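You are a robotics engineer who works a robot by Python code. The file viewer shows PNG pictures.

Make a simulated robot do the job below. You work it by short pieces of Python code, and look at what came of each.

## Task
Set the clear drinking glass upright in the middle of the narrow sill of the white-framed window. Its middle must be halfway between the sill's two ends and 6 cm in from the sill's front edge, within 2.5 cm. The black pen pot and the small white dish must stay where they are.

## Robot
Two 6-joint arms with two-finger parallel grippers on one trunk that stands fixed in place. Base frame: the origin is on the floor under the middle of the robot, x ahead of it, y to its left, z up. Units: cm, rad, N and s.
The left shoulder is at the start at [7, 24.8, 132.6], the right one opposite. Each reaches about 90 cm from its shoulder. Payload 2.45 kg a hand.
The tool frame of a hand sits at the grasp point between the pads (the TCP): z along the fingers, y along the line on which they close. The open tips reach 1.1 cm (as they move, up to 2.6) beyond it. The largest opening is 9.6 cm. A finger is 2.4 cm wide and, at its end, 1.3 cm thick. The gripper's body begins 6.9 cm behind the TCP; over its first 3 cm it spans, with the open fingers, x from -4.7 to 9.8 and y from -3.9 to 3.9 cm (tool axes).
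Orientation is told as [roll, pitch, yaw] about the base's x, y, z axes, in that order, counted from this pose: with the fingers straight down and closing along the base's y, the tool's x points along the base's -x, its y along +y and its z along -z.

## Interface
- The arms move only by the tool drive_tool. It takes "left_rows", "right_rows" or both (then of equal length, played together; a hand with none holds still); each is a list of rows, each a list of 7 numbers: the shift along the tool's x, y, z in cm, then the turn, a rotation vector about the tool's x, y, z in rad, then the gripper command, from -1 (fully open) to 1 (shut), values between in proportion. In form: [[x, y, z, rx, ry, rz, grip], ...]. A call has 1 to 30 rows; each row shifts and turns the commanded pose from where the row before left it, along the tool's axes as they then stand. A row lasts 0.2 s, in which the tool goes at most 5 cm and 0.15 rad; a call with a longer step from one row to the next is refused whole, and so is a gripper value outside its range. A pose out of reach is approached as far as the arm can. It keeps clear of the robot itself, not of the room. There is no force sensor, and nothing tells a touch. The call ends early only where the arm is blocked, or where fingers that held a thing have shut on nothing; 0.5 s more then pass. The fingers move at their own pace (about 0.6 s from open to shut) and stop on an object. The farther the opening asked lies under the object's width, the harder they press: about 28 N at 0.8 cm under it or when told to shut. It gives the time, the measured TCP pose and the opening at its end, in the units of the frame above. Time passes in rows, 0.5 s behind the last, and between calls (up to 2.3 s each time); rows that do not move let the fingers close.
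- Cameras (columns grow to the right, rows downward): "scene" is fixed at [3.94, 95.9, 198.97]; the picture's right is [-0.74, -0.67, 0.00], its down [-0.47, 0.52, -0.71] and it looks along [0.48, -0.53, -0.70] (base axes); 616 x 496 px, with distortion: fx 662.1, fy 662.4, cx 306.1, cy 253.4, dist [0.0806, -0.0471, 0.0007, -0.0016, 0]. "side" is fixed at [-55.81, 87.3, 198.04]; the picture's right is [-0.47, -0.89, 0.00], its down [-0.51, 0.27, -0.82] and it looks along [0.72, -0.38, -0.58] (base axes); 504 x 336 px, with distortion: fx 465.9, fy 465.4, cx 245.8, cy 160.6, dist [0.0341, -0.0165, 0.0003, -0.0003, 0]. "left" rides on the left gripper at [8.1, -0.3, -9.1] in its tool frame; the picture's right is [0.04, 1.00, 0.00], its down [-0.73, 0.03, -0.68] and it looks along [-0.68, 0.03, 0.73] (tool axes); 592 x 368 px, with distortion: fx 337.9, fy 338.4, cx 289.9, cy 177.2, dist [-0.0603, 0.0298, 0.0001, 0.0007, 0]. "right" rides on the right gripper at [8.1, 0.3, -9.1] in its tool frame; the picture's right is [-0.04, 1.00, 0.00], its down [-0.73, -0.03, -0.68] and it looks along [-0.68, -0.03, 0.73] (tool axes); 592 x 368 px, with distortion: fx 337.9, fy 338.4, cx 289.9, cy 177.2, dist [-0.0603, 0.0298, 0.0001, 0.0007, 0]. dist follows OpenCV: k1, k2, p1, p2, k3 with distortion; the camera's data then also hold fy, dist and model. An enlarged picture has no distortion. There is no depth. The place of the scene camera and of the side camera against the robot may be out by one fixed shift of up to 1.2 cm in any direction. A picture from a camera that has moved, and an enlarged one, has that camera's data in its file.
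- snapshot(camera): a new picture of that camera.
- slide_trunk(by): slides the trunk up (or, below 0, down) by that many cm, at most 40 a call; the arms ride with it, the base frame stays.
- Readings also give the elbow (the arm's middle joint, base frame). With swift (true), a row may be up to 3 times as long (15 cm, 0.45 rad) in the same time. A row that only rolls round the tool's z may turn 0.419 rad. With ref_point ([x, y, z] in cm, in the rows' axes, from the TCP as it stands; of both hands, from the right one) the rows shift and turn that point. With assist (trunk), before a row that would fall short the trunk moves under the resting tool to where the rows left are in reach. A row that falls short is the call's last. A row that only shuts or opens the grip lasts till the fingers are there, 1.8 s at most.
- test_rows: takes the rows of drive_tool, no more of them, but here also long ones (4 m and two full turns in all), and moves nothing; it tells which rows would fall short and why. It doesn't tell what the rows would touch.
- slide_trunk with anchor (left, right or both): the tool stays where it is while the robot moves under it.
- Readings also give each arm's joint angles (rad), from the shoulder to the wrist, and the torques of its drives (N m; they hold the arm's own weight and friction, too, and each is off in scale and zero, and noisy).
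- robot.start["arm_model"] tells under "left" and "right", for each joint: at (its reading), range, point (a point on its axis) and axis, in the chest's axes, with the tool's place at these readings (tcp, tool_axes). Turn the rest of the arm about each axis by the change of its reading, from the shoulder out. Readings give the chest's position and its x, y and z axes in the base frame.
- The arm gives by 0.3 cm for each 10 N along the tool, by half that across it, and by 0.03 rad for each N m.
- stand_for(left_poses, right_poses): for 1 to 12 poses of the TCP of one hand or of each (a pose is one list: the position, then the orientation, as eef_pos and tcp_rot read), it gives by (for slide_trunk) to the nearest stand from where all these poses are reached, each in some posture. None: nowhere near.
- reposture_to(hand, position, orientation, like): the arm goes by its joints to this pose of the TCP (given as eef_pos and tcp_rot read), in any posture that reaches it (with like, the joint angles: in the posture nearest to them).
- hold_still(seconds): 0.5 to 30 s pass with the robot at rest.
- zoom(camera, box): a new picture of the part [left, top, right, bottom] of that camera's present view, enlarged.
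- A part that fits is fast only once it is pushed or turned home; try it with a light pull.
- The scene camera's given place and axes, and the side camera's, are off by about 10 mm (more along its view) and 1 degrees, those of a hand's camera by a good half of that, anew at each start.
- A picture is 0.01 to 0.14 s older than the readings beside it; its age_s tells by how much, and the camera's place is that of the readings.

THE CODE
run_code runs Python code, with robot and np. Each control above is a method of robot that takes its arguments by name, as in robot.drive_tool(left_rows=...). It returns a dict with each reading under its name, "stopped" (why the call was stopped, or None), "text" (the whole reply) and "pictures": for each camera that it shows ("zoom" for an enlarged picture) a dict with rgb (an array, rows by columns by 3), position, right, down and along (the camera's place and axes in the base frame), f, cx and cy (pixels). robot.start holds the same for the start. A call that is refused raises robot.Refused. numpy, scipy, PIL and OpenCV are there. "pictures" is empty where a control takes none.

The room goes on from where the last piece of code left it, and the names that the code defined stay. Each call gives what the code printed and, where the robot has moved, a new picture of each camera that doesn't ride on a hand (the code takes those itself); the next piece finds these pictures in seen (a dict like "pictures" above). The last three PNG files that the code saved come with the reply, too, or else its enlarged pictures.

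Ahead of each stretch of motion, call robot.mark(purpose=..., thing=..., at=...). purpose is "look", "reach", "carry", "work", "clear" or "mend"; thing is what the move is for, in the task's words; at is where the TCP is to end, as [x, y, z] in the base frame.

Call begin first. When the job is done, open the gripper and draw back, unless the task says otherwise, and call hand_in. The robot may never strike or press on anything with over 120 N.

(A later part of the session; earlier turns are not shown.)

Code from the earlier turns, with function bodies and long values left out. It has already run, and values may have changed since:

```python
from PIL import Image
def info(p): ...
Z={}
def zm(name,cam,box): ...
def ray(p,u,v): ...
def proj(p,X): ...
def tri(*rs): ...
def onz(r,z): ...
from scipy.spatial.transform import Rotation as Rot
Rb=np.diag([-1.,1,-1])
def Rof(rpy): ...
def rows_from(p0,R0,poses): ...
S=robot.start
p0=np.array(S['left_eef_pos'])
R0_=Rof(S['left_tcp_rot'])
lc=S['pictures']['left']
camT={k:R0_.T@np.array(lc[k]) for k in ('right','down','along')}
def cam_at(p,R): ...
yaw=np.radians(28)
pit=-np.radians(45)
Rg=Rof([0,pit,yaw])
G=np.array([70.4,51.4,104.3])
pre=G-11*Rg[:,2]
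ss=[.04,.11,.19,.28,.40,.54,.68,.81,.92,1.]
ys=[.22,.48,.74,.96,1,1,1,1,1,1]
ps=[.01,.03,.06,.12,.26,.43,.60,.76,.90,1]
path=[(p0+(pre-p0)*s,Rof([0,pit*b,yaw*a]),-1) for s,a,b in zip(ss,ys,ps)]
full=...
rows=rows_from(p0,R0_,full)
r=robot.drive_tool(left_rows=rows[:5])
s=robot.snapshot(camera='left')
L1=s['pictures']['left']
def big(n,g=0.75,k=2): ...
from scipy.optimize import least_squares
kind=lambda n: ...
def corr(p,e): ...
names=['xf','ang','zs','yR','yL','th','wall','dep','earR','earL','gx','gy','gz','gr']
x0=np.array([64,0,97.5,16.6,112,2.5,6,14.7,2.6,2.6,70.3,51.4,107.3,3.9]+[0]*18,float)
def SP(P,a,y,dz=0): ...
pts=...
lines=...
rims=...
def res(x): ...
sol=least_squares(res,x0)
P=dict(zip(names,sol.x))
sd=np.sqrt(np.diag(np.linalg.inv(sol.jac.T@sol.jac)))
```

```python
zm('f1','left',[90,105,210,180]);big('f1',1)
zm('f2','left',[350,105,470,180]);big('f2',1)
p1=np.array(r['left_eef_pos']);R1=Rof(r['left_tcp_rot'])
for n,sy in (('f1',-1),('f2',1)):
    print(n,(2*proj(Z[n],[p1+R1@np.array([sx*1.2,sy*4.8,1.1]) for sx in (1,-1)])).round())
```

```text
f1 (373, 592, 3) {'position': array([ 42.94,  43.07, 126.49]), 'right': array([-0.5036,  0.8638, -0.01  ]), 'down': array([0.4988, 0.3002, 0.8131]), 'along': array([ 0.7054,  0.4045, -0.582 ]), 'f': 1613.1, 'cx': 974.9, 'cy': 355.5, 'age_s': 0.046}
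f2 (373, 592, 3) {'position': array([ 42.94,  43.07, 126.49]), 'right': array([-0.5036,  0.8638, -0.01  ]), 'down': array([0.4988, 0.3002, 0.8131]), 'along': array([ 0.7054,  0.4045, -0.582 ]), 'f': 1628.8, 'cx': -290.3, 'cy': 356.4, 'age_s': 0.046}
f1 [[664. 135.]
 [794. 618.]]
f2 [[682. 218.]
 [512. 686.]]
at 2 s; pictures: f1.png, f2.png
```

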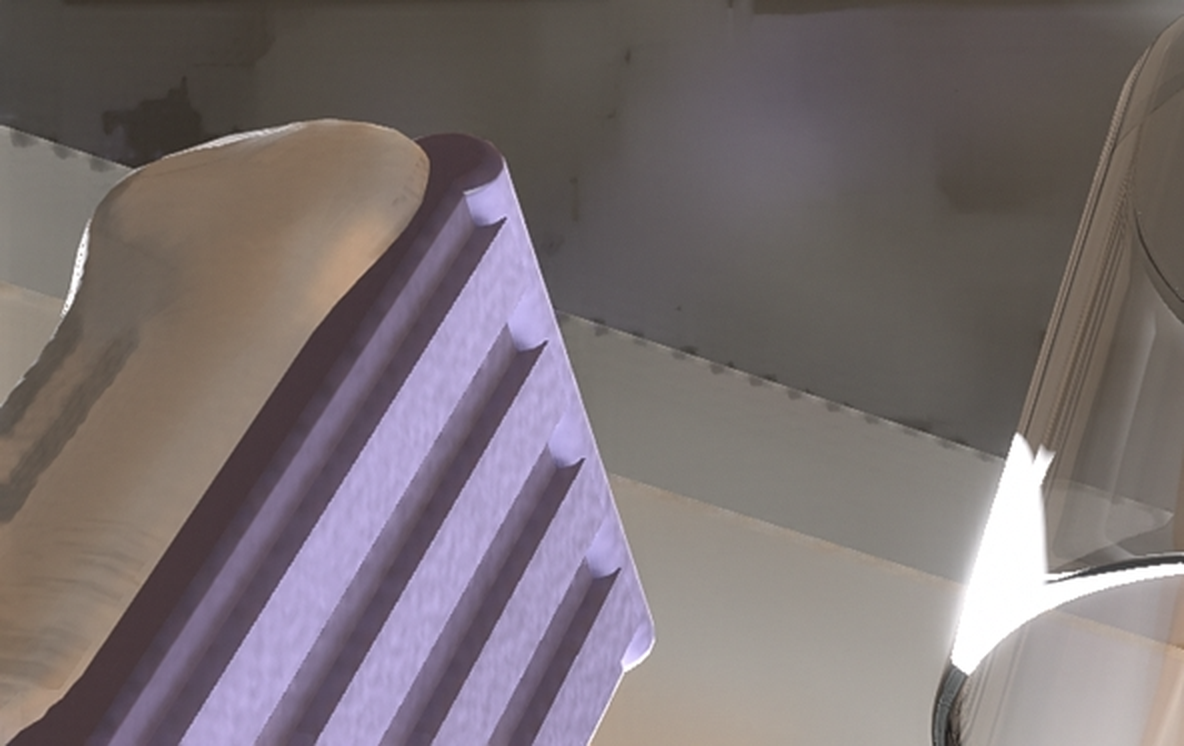

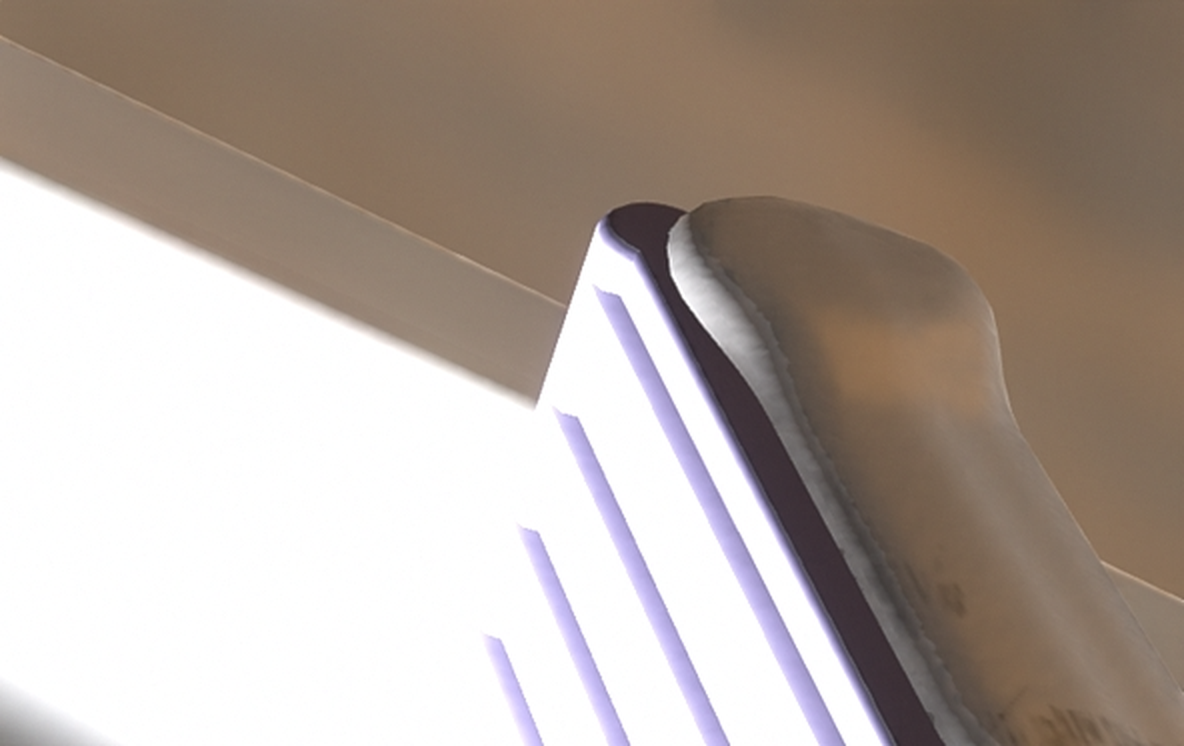

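```python
for n,u,v,sx,sy in (('f1',502,157,1,-1),('f1',655,638,-1,-1),('f2',599,224,1,1)):
    X=p1+R1@np.array([sx*1.15,sy*4.8,1.05])
    pts.append((n,u/2,v/2,lambda P,X=X:X))
def fit():
    global sol,P
    sol=least_squares(res,x0);P=dict(zip(names,sol.x))
    sd=np.sqrt(np.diag(np.linalg.inv(sol.jac.T@sol.jac)))
    print({k:f'{v:.2f}+-{s_:.2f}' for (k,v),s_ in zip(P.items(),sd)});print(sol.x[14:].reshape(3,6).round(3));print(sol.cost,np.abs(sol.fun).max())
    print('target',SP(P,6,(P['yR']+P['yL'])/2))
fit()
G=np.array([P['gx'],P['gy'],P['gz']-2.9]);pre=G-10*Rg[:,2];print(G,pre)
pc,Rc=path[4][0],path[4][1]
ss=[.22,.46,.68,.87,1];ps=[.43,.60,.76,.90,1]
path2=[(pc+(pre-pc)*s,Rof([0,pit*b,yaw]),-1) for s,b in zip(ss,ps)]
rows2=rows_from(pc,Rc,path2)
if np.linalg.norm(G-[70.5,51.9,104.3])<1.5:
    robot.mark(purpose='reach',thing='clear drinking glass',at=G.tolist())
    r=robot.drive_tool(left_rows=rows2);print(r['text'])
    L2=robot.snapshot(camera='left')['pictures']['left']
    Image.fromarray(L2['rgb']).resize((1184,736),Image.LANCZOS).save('left2.png')
    zm('m3','left',[170,0,400,140]);big('m3')
```

```text
{'xf': '63.87+-0.44', 'ang': '0.00+-0.01', 'zs': '97.85+-0.46', 'yR': '18.26+-0.48', 'yL': '113.63+-1.19', 'th': '2.58+-0.10', 'wall': '6.01+-0.18', 'dep': '14.90+-0.22', 'earR': '2.65+-0.15', 'earL': '3.49+-0.99', 'gx': '70.81+-0.35', 'gy': '52.01+-0.19', 'gz': '107.04+-0.29', 'gr': '4.00+-0.05'}
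[[ 0.109  0.366  0.688 -0.001 -0.007  0.004]
 [-0.033 -0.652 -0.504  0.021 -0.002  0.003]
 [ 0.417 -0.025  0.166 -0.002  0.005  0.01 ]]
14.530257673054036 1.736807808261369
target [69.8793214  65.92932668 97.84860661]
[ 70.81362887  52.01029173 104.14299849] [ 64.57024656  48.69062647 111.21406631]
t: 3.1
left_eef_pos: [64.43, 48.5, 111.35]
left_tcp_rot: [-0.001, -0.786, 0.49]
left_opening: 9.59
left_joint angles: [2.297, 0.525, 0.0, 1.812, -2.506, -0.504, 2.377]
left_joint torques: [21.4, -7.78, -1.07, -2.99, -0.42, -0.76, 0.16]
left_elbow: [33.57, 43.83, 152.1]
right_eef_pos: [56.4, -24.74, 119.04]
right_tcp_rot: [-0.004, 0.0, -0.001]
right_opening: 9.61
right_joint angles: [2.487, 0.0, 0.0, 1.74, 0.0, -0.745, 0.002]
right_joint torques: [19.04, 0.05, -0.36, -5.76, 0.15, -0.18, -0.07]
right_elbow: [32.52, -24.55, 160.29]
left joints allow a turn about the tool's z of: [5.411, -0.524]
trunk travel left (down, up): [-81.0, 3.0]
chest position: [0.49, 0.22, 132.57]
chest axes: [[1.0, 0.0, -0.0038], [0.0, 1.0, -0.001], [0.0038, 0.001, 1.0]]
m3 (373, 592, 3) {'position': array([ 53.95,  42.51, 112.04]), 'right': array([-0.495 ,  0.8684, -0.0301]), 'down': array([0.0174, 0.0445, 0.9988]), 'along': array([ 0.8687,  0.494 , -0.0371]), 'f': 852.4, 'cx': 309.1, 'cy': 461.4, 'age_s': 0.045}
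at 3 s; pictures: scene, side, left2.png, m3.png
```

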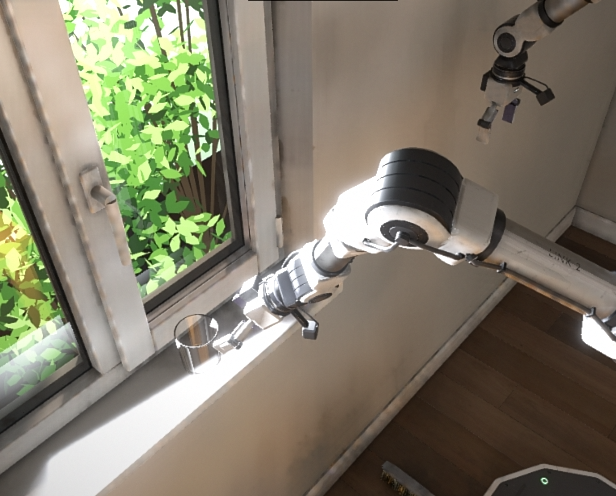

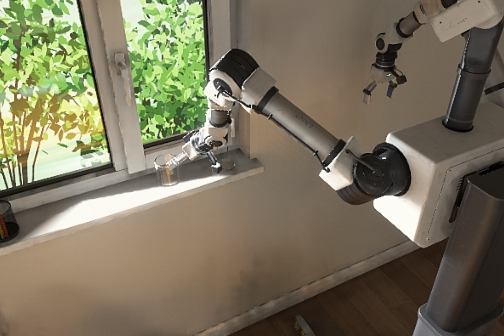

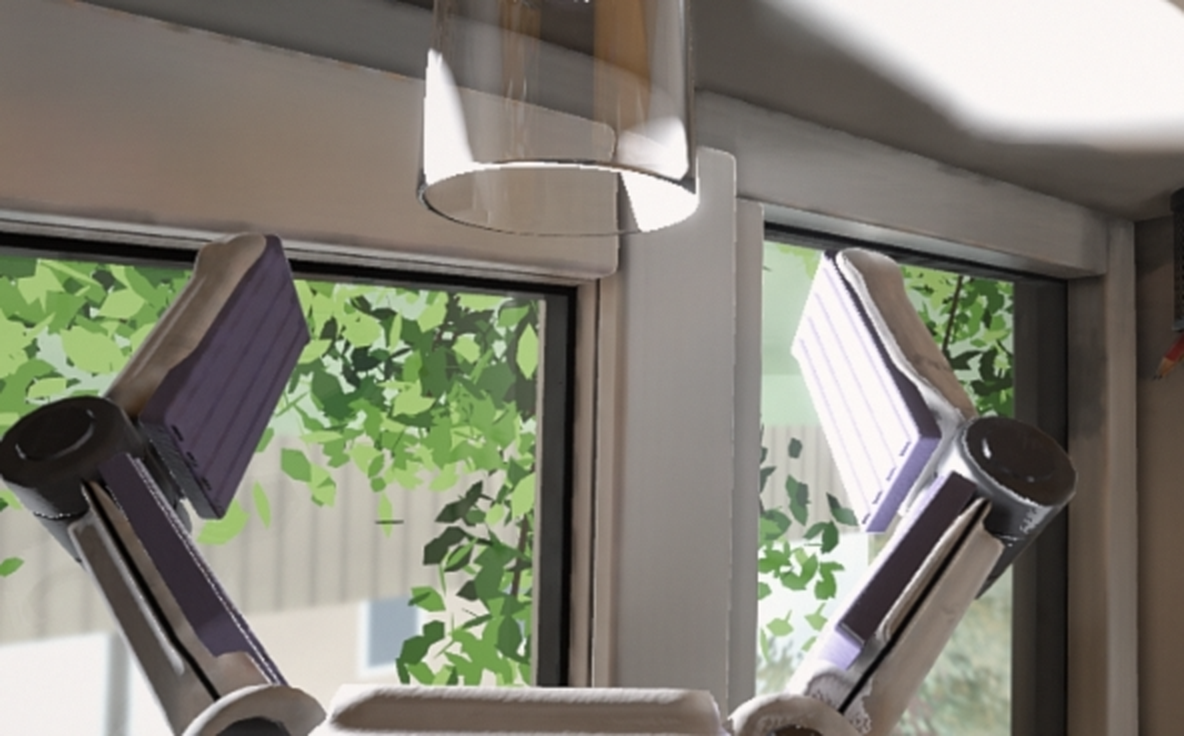

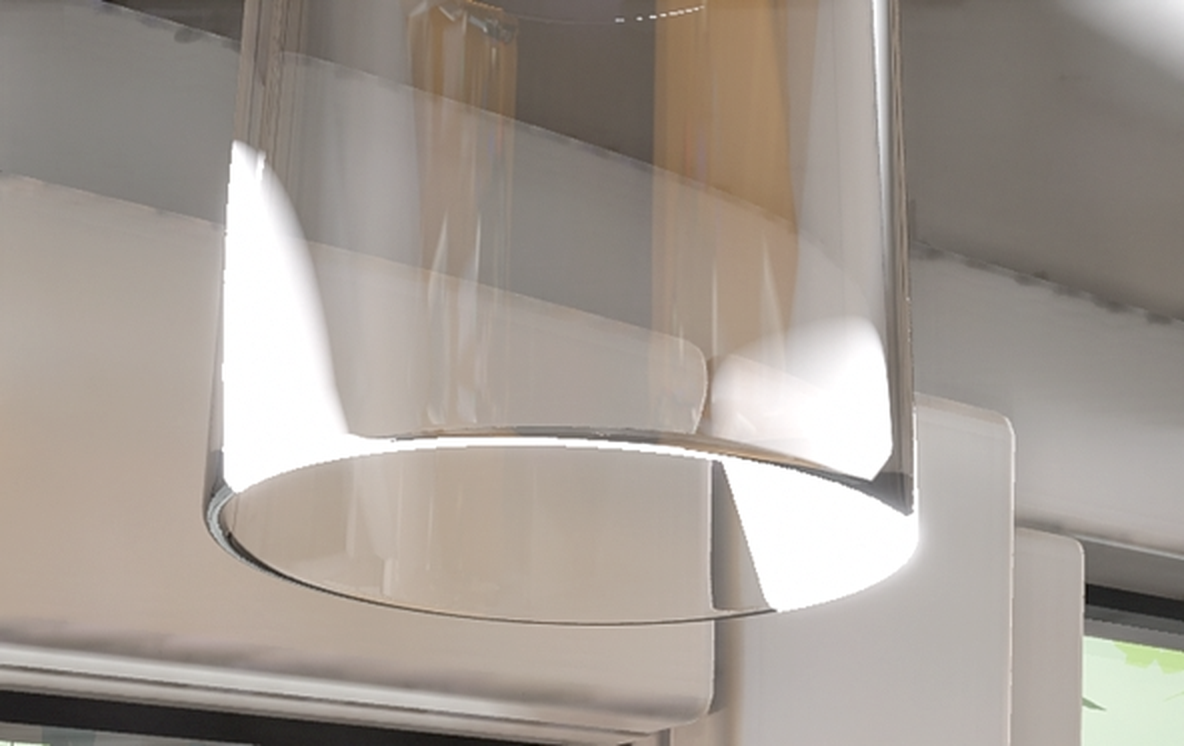

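```python
rims['m3']=[(102.5,260),(459,267),(280,219),(290,312)]
lines+= [('m3',590,163,1,0),('m3',75,5,1,0)]
fit()
am=robot.start['arm_model']['left']
def fk(q,rd):
    T=np.eye(4);pts_=[]
    for i in range(7):
        a=np.array(am['axis'][i]);pt=np.array(am['point'][i])
        pts_.append(T[:3,:3]@pt+T[:3,3])
        if np.linalg.norm(a)<.5: continue
        Ri=Rot.from_rotvec(a*(q[i]-am['at'][i])).as_matrix();Ti=np.eye(4);Ti[:3,:3]=Ri;Ti[:3,3]=pt-Ri@pt;T=T@Ti
    Cx=np.array(rd['chest axes']).T;c=np.array(rd['chest position'])
    return c+Cx@(T[:3,:3]@am['tcp']+T[:3,3]),Cx@T[:3,:3]@np.array(am['tool_axes']).T,[c+Cx@p for p in pts_]
def ik(p,R,q0,rd):
    f=lambda q:np.r_[fk(q,rd)[0]-p,30*Rot.from_matrix(fk(q,rd)[1].T@R).as_rotvec(),q[2]]
    return least_squares(f,q0).x
G=np.array([P['gx'],P['gy'],P['gz']-2.9]);T_=np.array([69.9,65.6,G[2]])
q=np.array(r['left_joint angles'])
for p in (G,G+[0,0,3],T_+[0,0,3],T_,T_-10*Rg[:,2],T_-18*Rg[:,2]):
    q=ik(p,Rg,q,r);print(p.round(1),q.round(2),'wrist',fk(q,r)[2][5].round(1))
pc,Rc=path2[-1][0],path2[-1][1]
print(robot.test_rows(left_rows=rows_from(pc,Rc,[(p,Rg,-1) for p in (G,G+[0,0,3],T_+[0,0,3],T_,T_-10*Rg[:,2],T_-18*Rg[:,2])]))['text'])
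pm=np.array(r['left_eef_pos']);Rm=Rof(r['left_tcp_rot']);print('G in tool',Rm.T@(G-pm))
```

```text
{'xf': '63.91+-0.31', 'ang': '0.00+-0.00', 'zs': '97.88+-0.32', 'yR': '18.16+-0.36', 'yL': '113.61+-0.95', 'th': '2.58+-0.10', 'wall': '6.02+-0.17', 'dep': '14.91+-0.20', 'earR': '2.66+-0.15', 'earL': '3.47+-0.80', 'gx': '70.82+-0.16', 'gy': '51.95+-0.13', 'gz': '107.10+-0.10', 'gr': '4.00+-0.04'}
[[ 0.085  0.331  0.538 -0.001 -0.006  0.005]
 [-0.026 -0.669 -0.498  0.021 -0.002  0.003]
 [ 0.455 -0.021  0.096 -0.002  0.003  0.01 ]]
15.023692092568714 1.7737180207513121
target [69.9135085  65.86050474 97.87671958]
[ 70.8  51.9 104.2] [ 1.99  0.46  0.    1.41 -2.54 -0.31  2.48] wrist [ 57.9  45.1 118.8]
[ 70.8  51.9 107.2] [ 2.06  0.47  0.    1.44 -2.42 -0.3   2.33] wrist [ 57.9  45.1 121.8]
[ 69.9  65.6 107.2] [ 1.99  0.69 -0.    1.14 -1.76 -0.08  1.47] wrist [ 57.   58.7 121.8]
[ 69.9  65.6 104.2] [ 1.91  0.67 -0.    1.1  -2.36 -0.05  2.1 ] wrist [ 57.   58.7 118.8]
[ 63.7  62.3 111.3] [ 2.3   0.83 -0.    1.54 -2.33 -0.32  1.85] wrist [ 50.8  55.4 125.9]
[ 58.7  59.6 116.9] [ 2.62  0.99 -0.    1.8  -2.2  -0.57  1.57] wrist [ 45.8  52.8 131.5]
every row is in reach
G in tool [-0.07079317  0.04562086 10.19207979]
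at 3 s; pictures: scene, side
```

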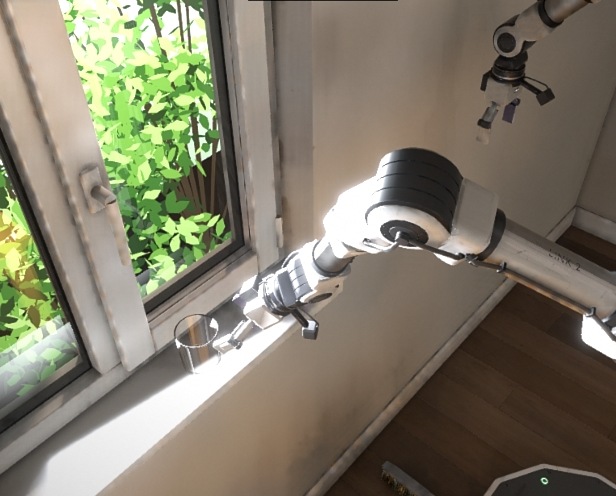

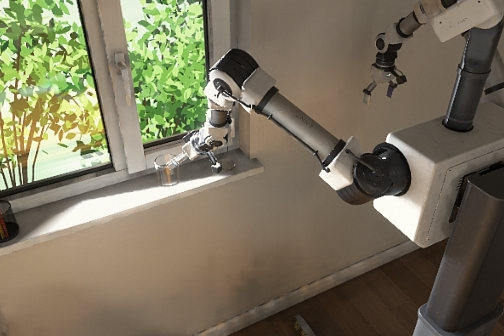

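```python
def C_(n): 
    x=sol.x;return corr(Z[n],{'side':x[14:20],'scene':x[20:26],'hand':x[26:32]}[kind(n)])
print('sash corner',tri(ray(C_('m2'),979/2,638/2),ray(C_('zl1'),522,247),ray(C_('m3'),1013/2,417/2)))
pit2=-np.radians(51);yaw2=np.radians(35)
Rg2=Rof([0,pit2,yaw]);Rt=Rof([0,pit2,yaw2])
q=np.array(r['left_joint angles'])
pl=[(G,Rg2),(G+[0,0,3],Rg2),(T_+[0,0,3],Rt),(T_,Rt),(T_-10*Rt[:,2],Rt),(T_-18*Rt[:,2],Rt)]
for p,R in pl:
    q=ik(p,R,q,r);print(p.round(1),q.round(2),'max finger x',max((p+R@np.array([sx*1.2,-6.1,1.3]))[0] for sx in (1,-1)).round(1),'knuckle',(p+R@np.array([-1.5,-6.8,-2.5]))[0].round(1))
```

```text
sash corner (array([ 76.73,  64.05, 101.66]), [0.1, 0.07, 0.03])
[ 70.8  51.9 104.2] [ 1.98  0.46 -0.    1.46 -2.77 -0.45  2.71] max finger x 75.2 knuckle 73.1
[ 70.8  51.9 107.2] [ 2.05  0.47  0.    1.5  -2.7  -0.44  2.61] max finger x 75.2 knuckle 73.1
[ 69.9  65.6 107.2] [ 1.98  0.66 -0.    1.21 -2.53 -0.26  2.35] max finger x 74.8 knuckle 73.0
[ 69.9  65.6 104.2] [ 1.9   0.64  0.    1.17 -2.67 -0.26  2.53] max finger x 74.8 knuckle 73.0
[ 63.5  61.1 110.5] [ 2.25  0.77  0.    1.63 -2.61 -0.52  2.29] max finger x 68.5 knuckle 66.6
[ 58.4  57.6 115.5] [ 2.52  0.89 -0.    1.91 -2.51 -0.73  2.07] max finger x 63.4 knuckle 61.5
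at 3 s; pictures: none, as the robot has not moved
```

```python
pit2=-np.radians(49.5);yaw2=np.radians(36)
Rg2=Rof([0,pit2,yaw]);Rt=Rof([0,pit2,yaw2])
path3=[(pc+(G-pc)*s,Rof([0,pit+(pit2-pit)*b,yaw]),-1) for s,b in zip([.22,.5,.75,.92,1],[.35,.75,1,1,1])]
robot.mark(purpose='reach',thing='clear drinking glass',at=G.tolist())
r=robot.drive_tool(left_rows=rows_from(pc,Rc,path3));print(r['text'])
pc,Rc=path3[-1][:2]
L3=robot.snapshot(camera='left')['pictures']['left']
Image.fromarray(L3['rgb']).resize((1184,736),Image.LANCZOS).save('left3.png')
zm('zc2','scene',[150,270,300,391]);big('zc2')
```

```text
t: 5.3
left_eef_pos: [70.77, 51.83, 104.23]
left_tcp_rot: [0.003, -0.86, 0.49]
left_opening: 9.59
left_joint angles: [1.998, 0.464, 0.0, 1.478, -2.73, -0.431, 2.662]
left_joint torques: [23.96, -4.98, -0.93, -3.18, -0.31, -0.83, 0.13]
left_elbow: [38.64, 41.72, 143.6]
right_eef_pos: [56.31, -24.76, 119.01]
right_tcp_rot: [-0.004, 0.001, -0.001]
right_opening: 9.61
right_joint angles: [2.487, 0.0, 0.0, 1.738, 0.0, -0.745, 0.0]
right_joint torques: [19.59, 0.1, -0.44, -5.26, 0.09, -0.11, -0.07]
right_elbow: [32.52, -24.55, 160.29]
left joints allow a turn about the tool's z of: [5.585, -0.349]
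trunk travel left (down, up): [-81.0, 3.0]
chest position: [0.56, 0.21, 132.57]
chest axes: [[1.0, 0.0, -0.0044], [0.0, 1.0, -0.0009], [0.0044, 0.0009, 1.0]]
zc2 (500, 616, 3) {'position': array([  3.94,  95.9 , 198.97]), 'right': array([-0.7417, -0.6707,  0.    ]), 'down': array([-0.4728,  0.5228, -0.7093]), 'along': array([ 0.4758, -0.5261, -0.7049]), 'f': 2732.7, 'cx': 640.8, 'cy': -66.7, 'age_s': 0.028}
at 5 s; pictures: scene, side, left3.png, zc2.png
```

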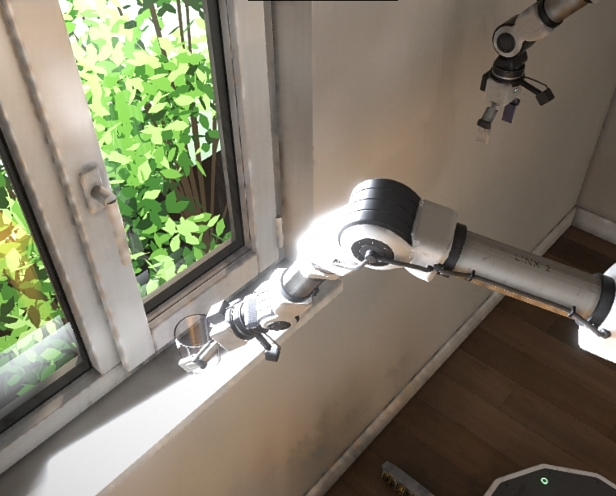

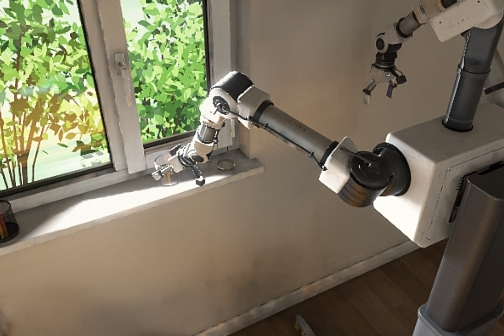

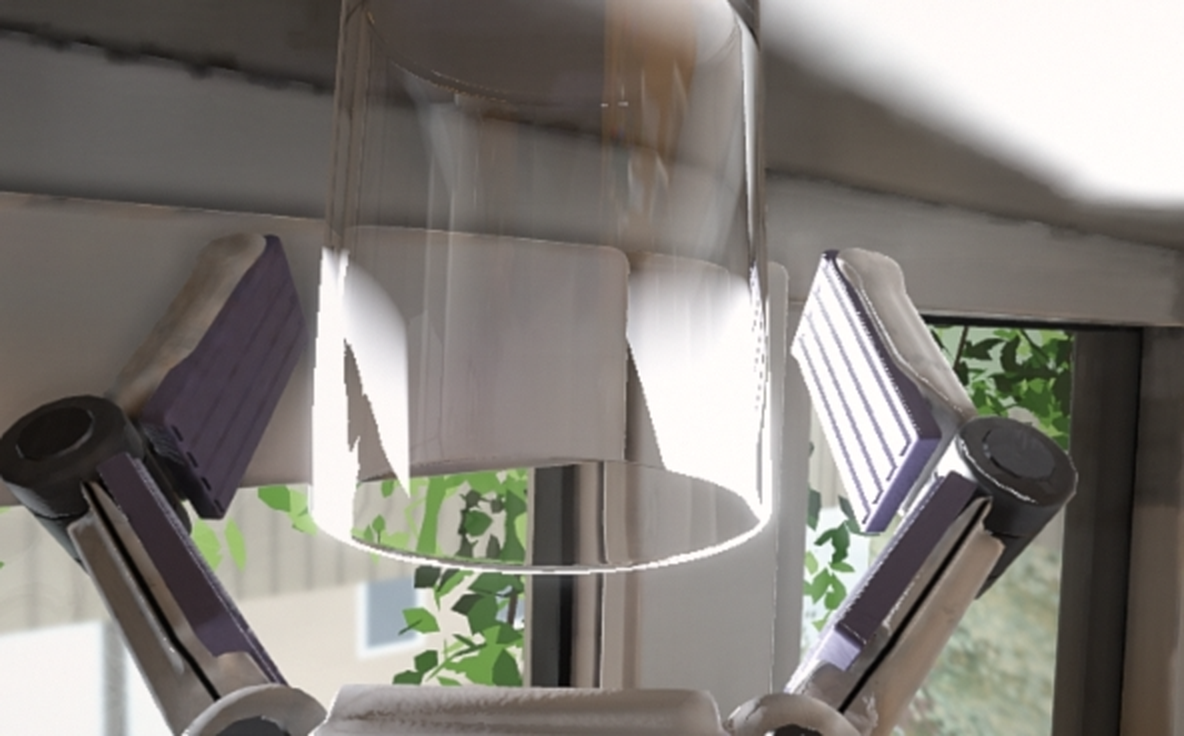

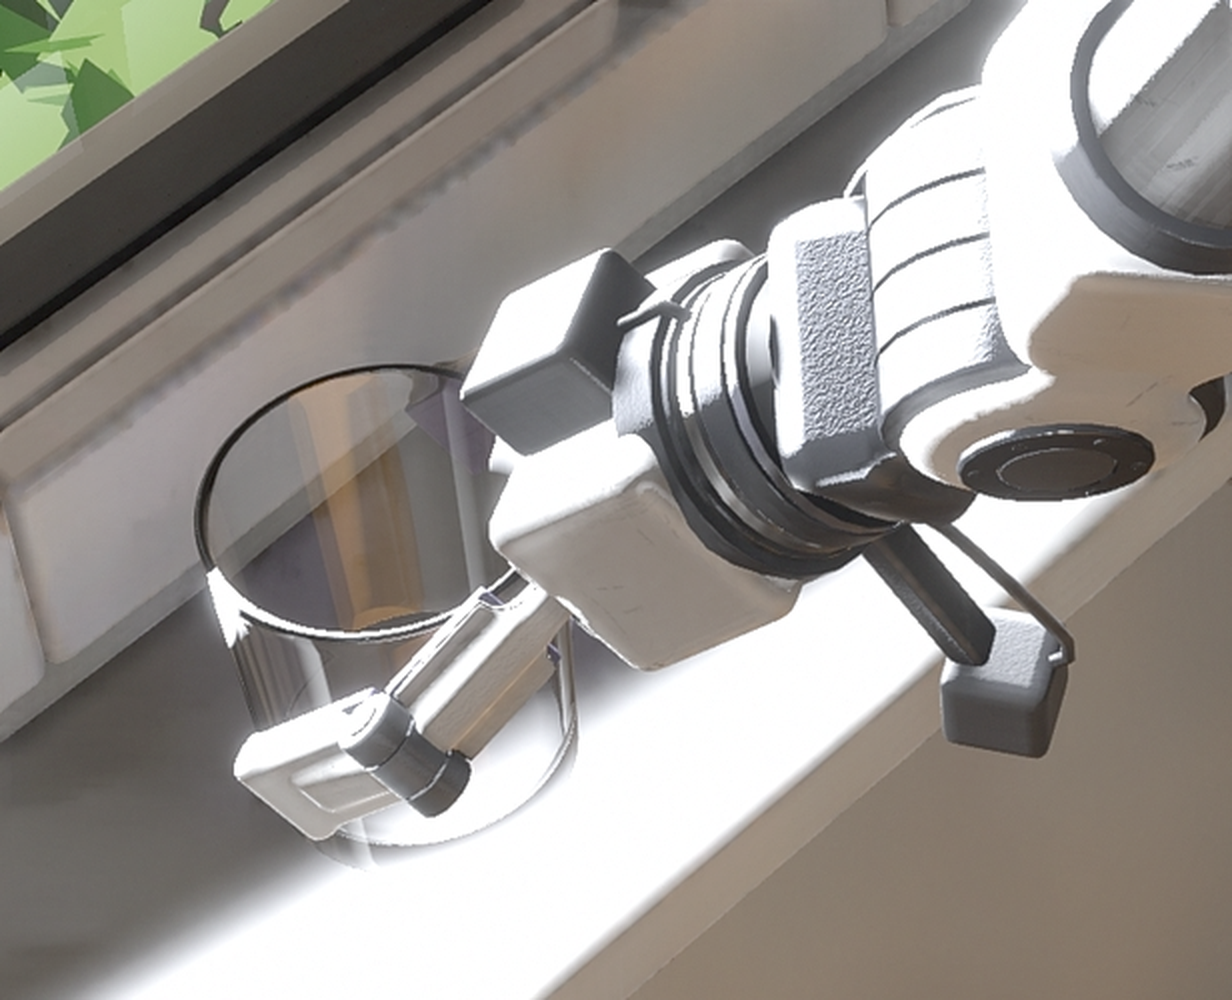

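```python
gc=-0.38
r=robot.drive_tool(left_rows=[[0,0,0,0,0,0,gc]]);print(r['text'])
r_grasp=r
L4=robot.snapshot(camera='left')['pictures']['left']
Image.fromarray(L4['rgb']).resize((1184,736),Image.LANCZOS).save('left4.png')
zm('zc3','scene',[150,270,300,391]);big('zc3')
```

```text
t: 6.1
left_eef_pos: [70.72, 51.86, 104.25]
left_tcp_rot: [-0.002, -0.859, 0.49]
left_opening: 7.71
left_joint angles: [2.0, 0.466, 0.0, 1.478, -2.733, -0.429, 2.663]
left_joint torques: [23.36, -5.61, -1.32, -2.94, -0.44, -0.93, 0.21]
left_elbow: [38.64, 41.72, 143.6]
right_eef_pos: [56.3, -24.77, 119.02]
right_tcp_rot: [-0.004, 0.001, -0.001]
right_opening: 9.61
right_joint angles: [2.487, 0.0, 0.0, 1.738, 0.0, -0.745, 0.0]
right_joint torques: [18.71, 0.34, -0.32, -5.7, 0.11, -0.17, -0.06]
right_elbow: [32.52, -24.55, 160.29]
left joints allow a turn about the tool's z of: [5.585, -0.349]
trunk travel left (down, up): [-81.0, 3.0]
chest position: [0.53, 0.2, 132.57]
chest axes: [[1.0, 0.0, -0.0041], [0.0, 1.0, -0.0009], [0.0041, 0.0009, 1.0]]
zc3 (500, 616, 3) {'position': array([  3.94,  95.9 , 198.97]), 'right': array([-0.7417, -0.6707,  0.    ]), 'down': array([-0.4728,  0.5228, -0.7093]), 'along': array([ 0.4758, -0.5261, -0.7049]), 'f': 2732.7, 'cx': 640.8, 'cy': -66.7, 'age_s': 0.031}
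at 6 s; pictures: scene, side, left4.png, zc3.png
```

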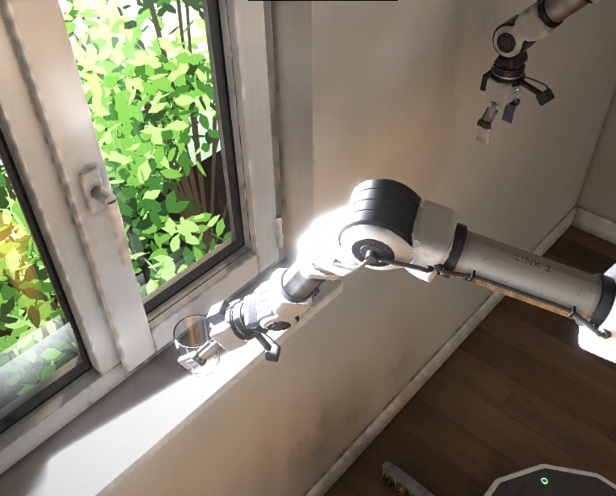

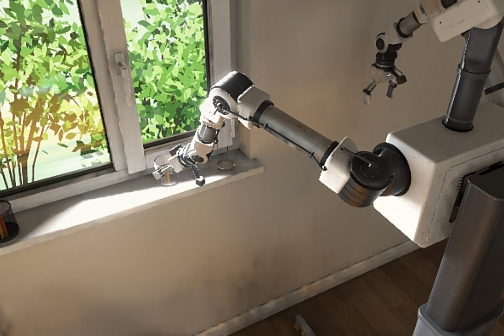

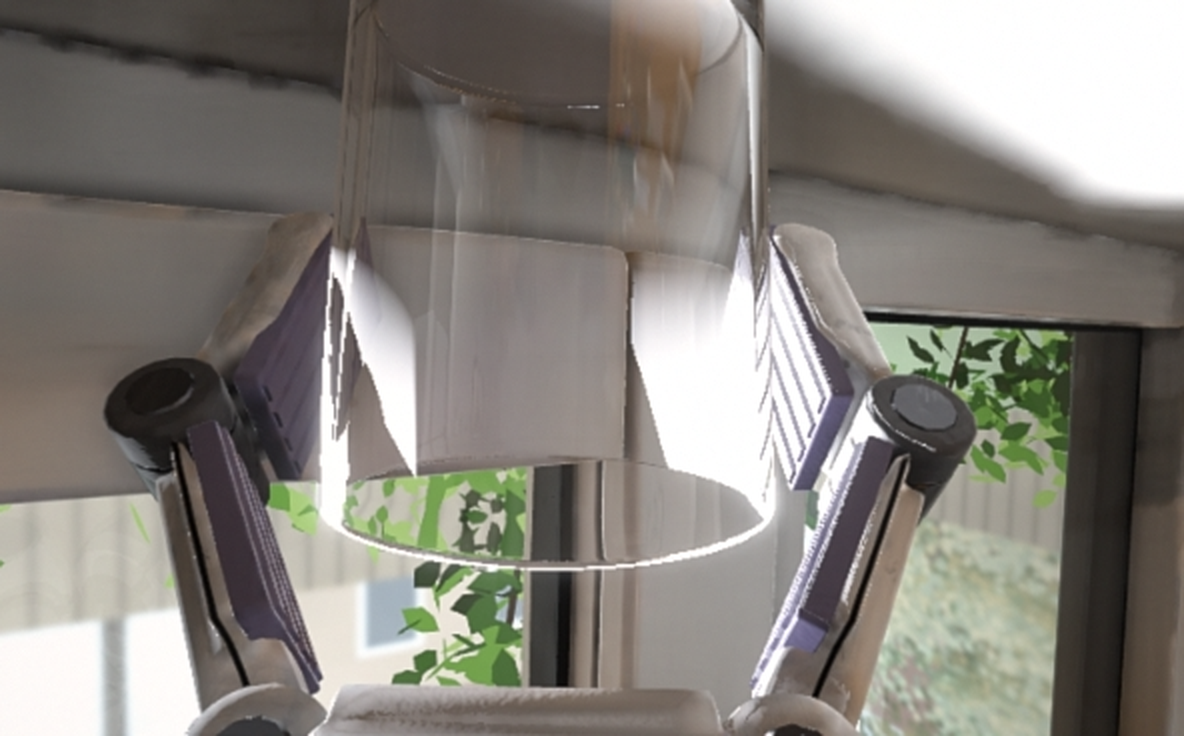

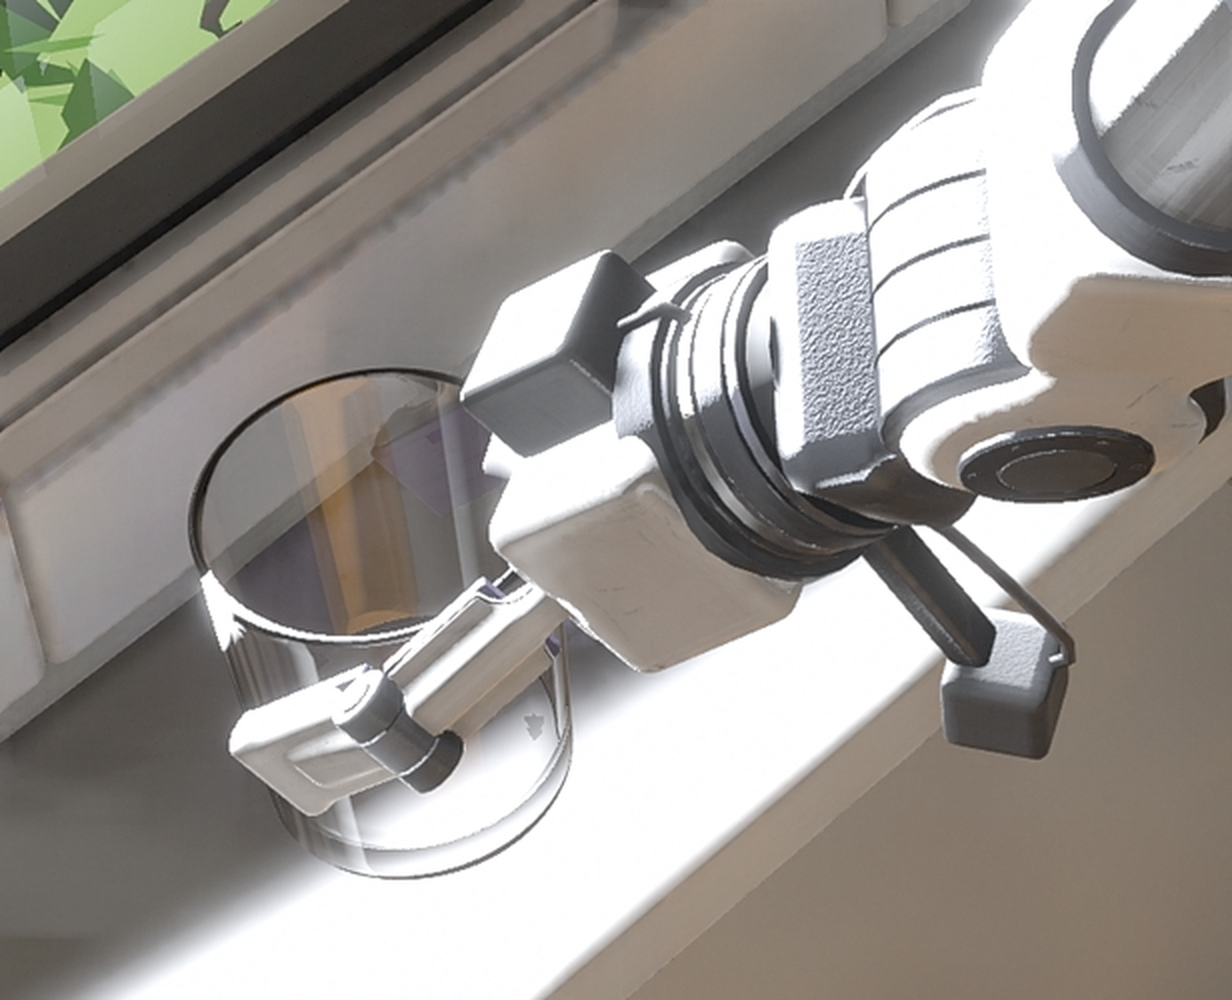

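```python
T_=np.array([69.85,65.6,G[2]-0.03])
hs=[0,.04,.18,.38,.60,.80,.94,1,1,1]
zs=[.8,2.0,2.9,3.2,3.2,2.8,2.0,1.0,.35,0]
path4=[(pc+(T_-pc)*s+[0,0,z],Rof([0,pit2,yaw+(yaw2-yaw)*s]),gc) for s,z in zip(hs,zs)]
rows4=rows_from(pc,Rc,path4)
t=robot.test_rows(left_rows=rows4)['text'];print(t)
if 'every row is in reach' in t:
    robot.mark(purpose='carry',thing='clear drinking glass',at=T_.tolist())
    r=robot.drive_tool(left_rows=rows4);print(r['text'])
    pc,Rc=path4[-1][:2]
    L5=robot.snapshot(camera='left')['pictures']['left']
    Image.fromarray(L5['rgb']).resize((1184,736),Image.LANCZOS).save('left5.png')
    zm('zc4','scene',[80,330,230,451]);big('zc4')
    zm('zs6','side',[85,155,190,225]);big('zs6')
```

```text
every row is in reach
t: 8.6
left_eef_pos: [69.6, 65.34, 105.62]
left_tcp_rot: [0.007, -0.859, 0.628]
left_opening: 7.64
left_joint angles: [1.946, 0.646, 0.0, 1.189, -2.416, -0.246, 2.274]
left_joint torques: [1.59, 0.24, -1.27, 9.07, 0.79, 2.23, 0.22]
left_elbow: [36.03, 47.3, 140.78]
right_eef_pos: [56.19, -25.12, 118.95]
right_tcp_rot: [-0.001, 0.0, -0.001]
right_opening: 9.61
right_joint angles: [2.482, 0.0, 0.0, 1.733, 0.0, -0.747, 0.0]
right_joint torques: [18.92, 0.89, -0.42, -5.51, 0.03, -0.16, -0.03]
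right_elbow: [32.54, -24.67, 160.4]
left joints allow a turn about the tool's z of: [5.411, -0.524]
trunk travel left (down, up): [-81.0, 3.0]
chest position: [0.03, -0.23, 132.62]
chest axes: [[1.0, 0.0001, -0.0018], [-0.0001, 1.0, 0.002], [0.0018, -0.002, 1.0]]
zc4 (500, 616, 3) {'position': array([  3.94,  95.9 , 198.97]), 'right': array([-0.7417, -0.6707,  0.    ]), 'down': array([-0.4728,  0.5228, -0.7093]), 'along': array([ 0.4758, -0.5261, -0.7049]), 'f': 2751.9, 'cx': 929.1, 'cy': -314.1, 'age_s': 0.042}
zs6 (332, 504, 3) {'position': array([-55.81,  87.3 , 198.04]), 'right': array([-0.465 , -0.8853,  0.    ]), 'down': array([-0.5097,  0.2677, -0.8176]), 'along': array([ 0.7239, -0.3802, -0.5757]), 'f': 2209.6, 'cx': 763.8, 'cy': 26.5, 'age_s': 0.026}
at 9 s; pictures: scene, side, left5.png, zc4.png, zs6.png
```

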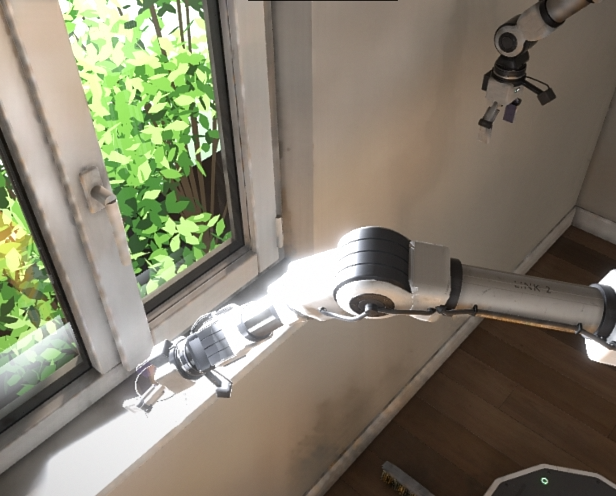

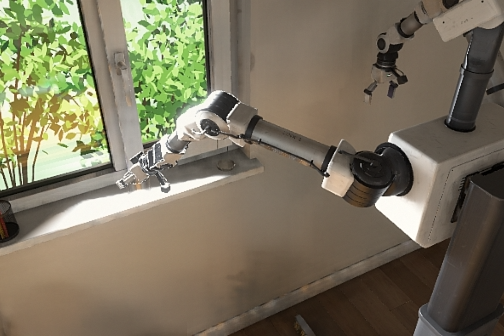

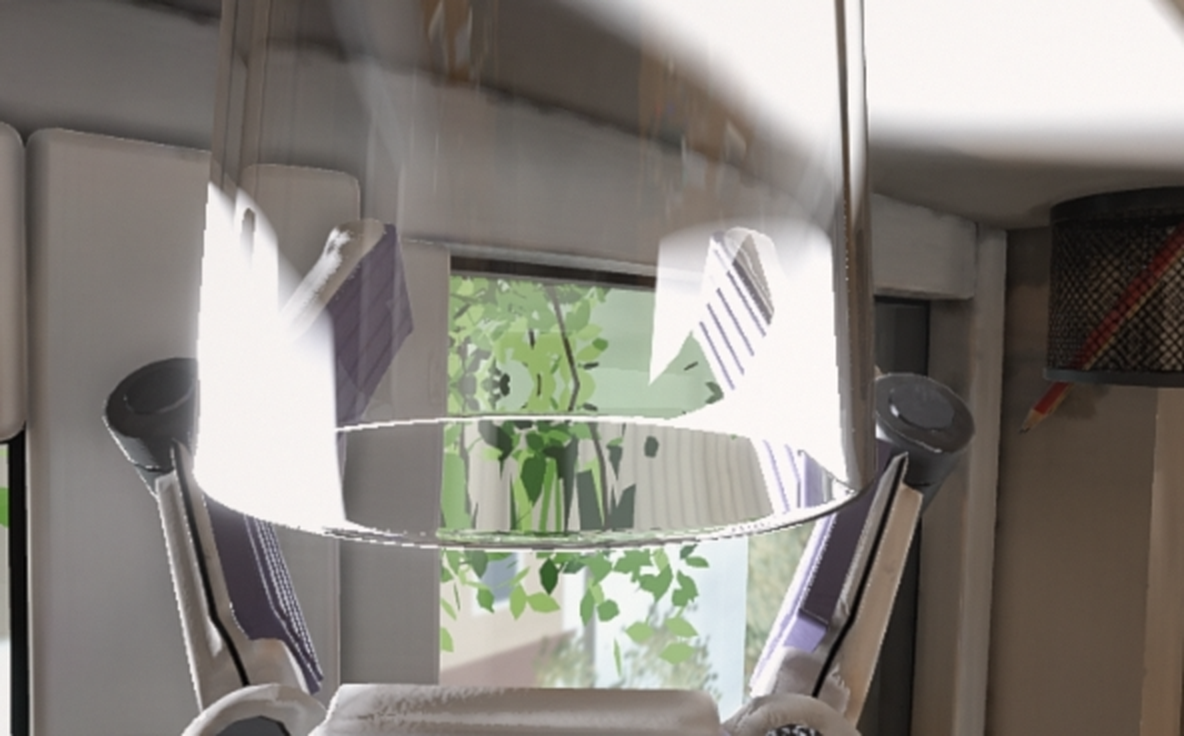

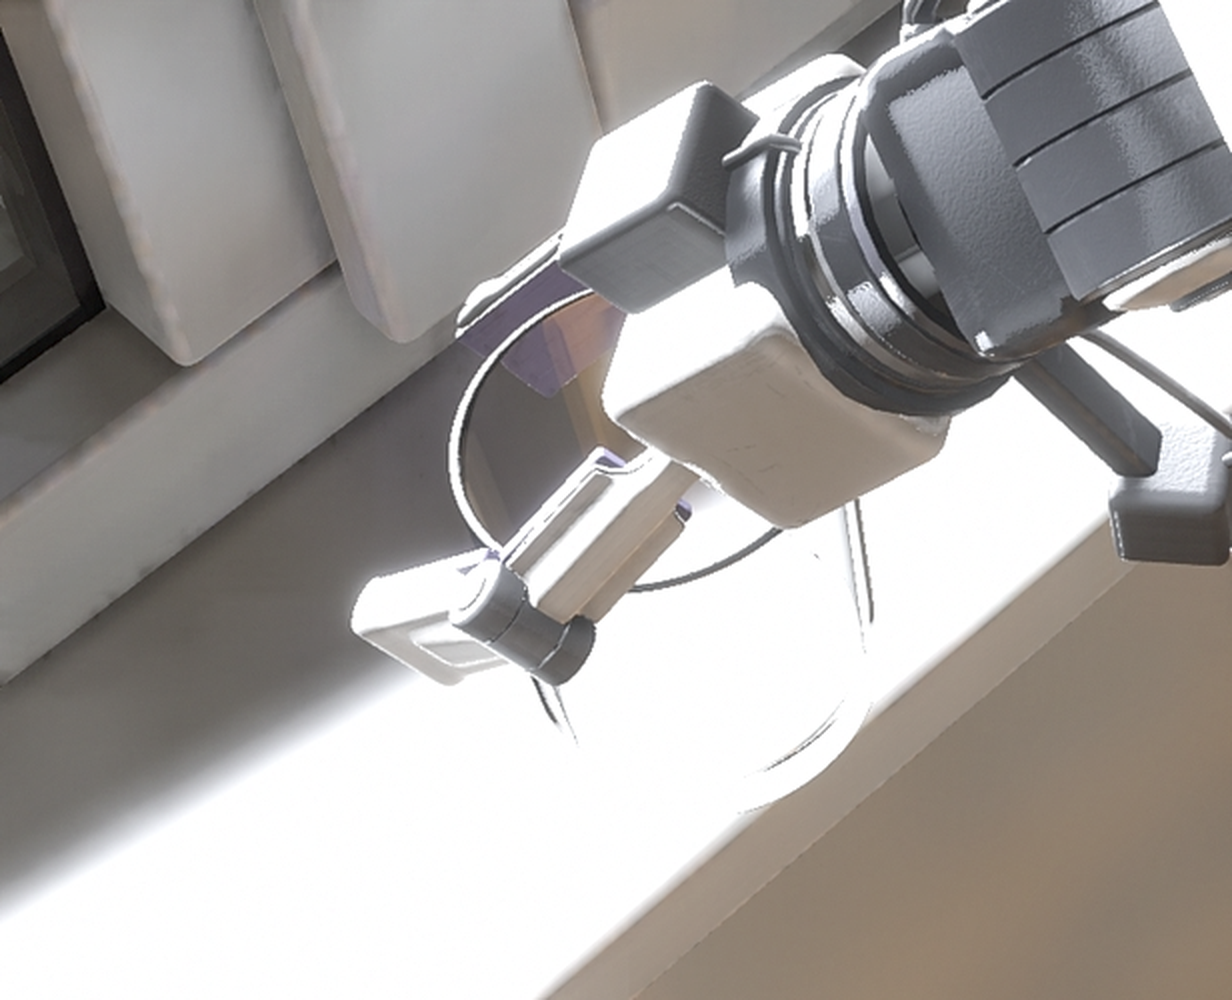

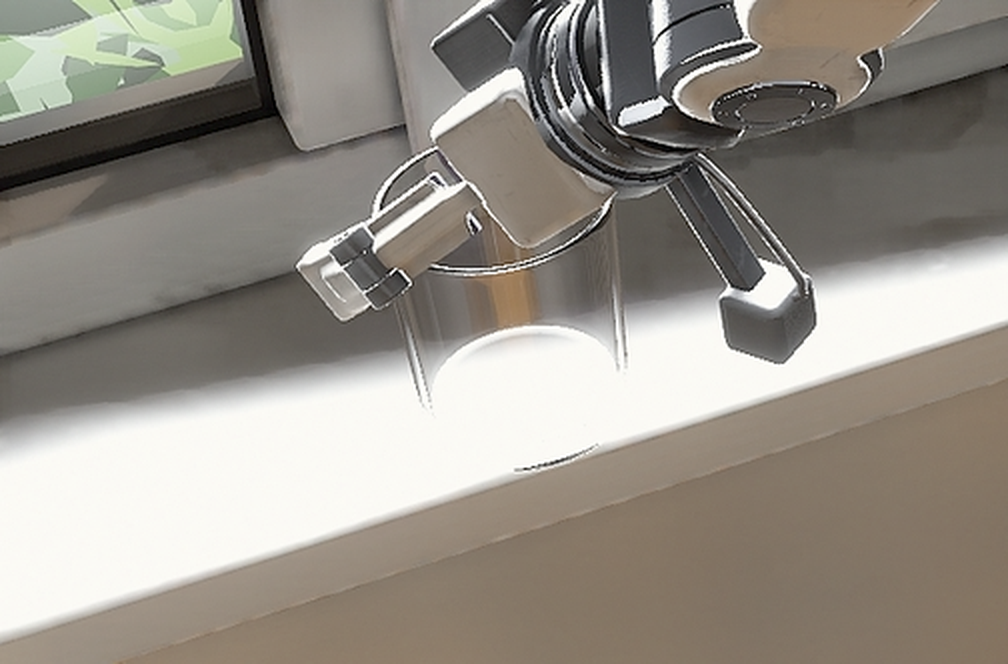

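```python
Z['m5']=L5
def fitglass(rimobs,sideobs,baseobs=None,init=(67,63.5,107.1),free_tilt=True):
    Cs={n:C_(n) for n in set(list(rimobs)+list(sideobs)+list(baseobs or {}))}
    H=P['gz']-P['zs']
    def f(x):
        c=x[:3];ax=np.array([x[3],x[4],1.]);ax/=np.linalg.norm(ax);out=[]
        for obs,cc,rr in ((rimobs,c,P['gr']),(baseobs or {},c-H*ax,x[5]-0.1)):
            for n,l in obs.items():
                for u,v in l:
                    o,d=ray(Cs[n],u/2,v/2)
                    e1=np.cross(ax,[0,1,0]);e1/=np.linalg.norm(e1);e2=np.cross(ax,e1)
                    th=np.linspace(0,2*np.pi,3600);Q=cc+rr*(np.outer(np.cos(th),e1)+np.outer(np.sin(th),e2))
                    q=o+d*((cc-o)@ax)/(d@ax)
                    out.append(np.sign(np.linalg.norm(q-cc)-rr)*np.linalg.norm(np.cross(Q-o,d),axis=1).min())
        for n,l in sideobs.items():
            for u,v in l:
                o,d=ray(Cs[n],u/2,v/2);m=np.cross(d,ax);m/=np.linalg.norm(m)
                st=np.linalg.lstsq(np.stack([d,-ax],1),c-o,rcond=None)[0]
                out.append(abs((c-o)@m)-(P['gr']+(P['gr']-x[5])*st[1]/H))
        out.append((x[5]-3.7)*0.3)
        return np.array(out)
    s=least_squares(f,[*init,0,0,3.7],diff_step=None,x_scale=[1,1,1,.1,.1,1]);x=s.x
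    ax=np.array([x[3],x[4],1.]);ax/=np.linalg.norm(ax)
    print('rim',x[:3].round(2),'tilt deg',np.degrees(x[3:5]).round(1),'base',(x[:3]-H*ax).round(2),'rb',x[5].round(2),'res',s.fun.round(2))
    return x
xg=fitglass({'zc4':[(449,455),(500,333),(585,290),(490,550),(700,578),(640,592)],'zs6':[(372,212),(430,149),(480,275),(590,237)],'m5':[(540,414),(540,548),(300,530),(780,527),(360,425)]},
 {'zc4':[(533,690),(560,735),(858,500),(874,620)],'zs6':[(400,320),(420,405),(618,220),(627,365)],'m5':[(222,10),(195,450),(865,10),(876,450)]},
 {'zs6':[(550,467),(595,447)],'zc4':[(760,807),(850,742)]})
dq=np.array(r['left_joint torques'])-np.array(r_grasp['left_joint torques']);print(dq)
zm('zc5','scene',[110,360,200,435]);big('zc5',2.5)
zm('zs7','side',[105,160,165,210]);big('zs7',2.0)
```

```text
rim [ 67.16  63.33 106.98] tilt deg [-0.1 -0.1] base [67.17 63.35 97.76] rb 3.51 res [-0.07  0.08 -0.11 -0.02  0.03  0.02  0.14  0.1   0.04  0.06  0.01 -0.03
  0.   -0.05 -0.02 -0.09 -0.13  0.06  0.14 -0.03 -0.19  0.06  0.08  0.07
  0.16 -0.   -0.13  0.07  0.06 -0.04 -0.09 -0.06]
[-2.177e+01  5.850e+00  5.000e-02  1.201e+01  1.230e+00  3.160e+00
  1.000e-02]
zc5 (500, 616, 3) {'position': array([  3.94,  95.9 , 198.97]), 'right': array([-0.7417, -0.6707,  0.    ]), 'down': array([-0.4728,  0.5228, -0.7093]), 'along': array([ 0.4758, -0.5261, -0.7049]), 'f': 4450.2, 'cx': 1313.5, 'cy': -709.0, 'age_s': 0.042}
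zs7 (332, 504, 3) {'position': array([-55.81,  87.3 , 198.04]), 'right': array([-0.465 , -0.8853,  0.    ]), 'down': array([-0.5097,  0.2677, -0.8176]), 'along': array([ 0.7239, -0.3802, -0.5757]), 'f': 3095.0, 'cx': 985.8, 'cy': 3.8, 'age_s': 0.026}
at 9 s; pictures: zc5.png, zs7.png
```

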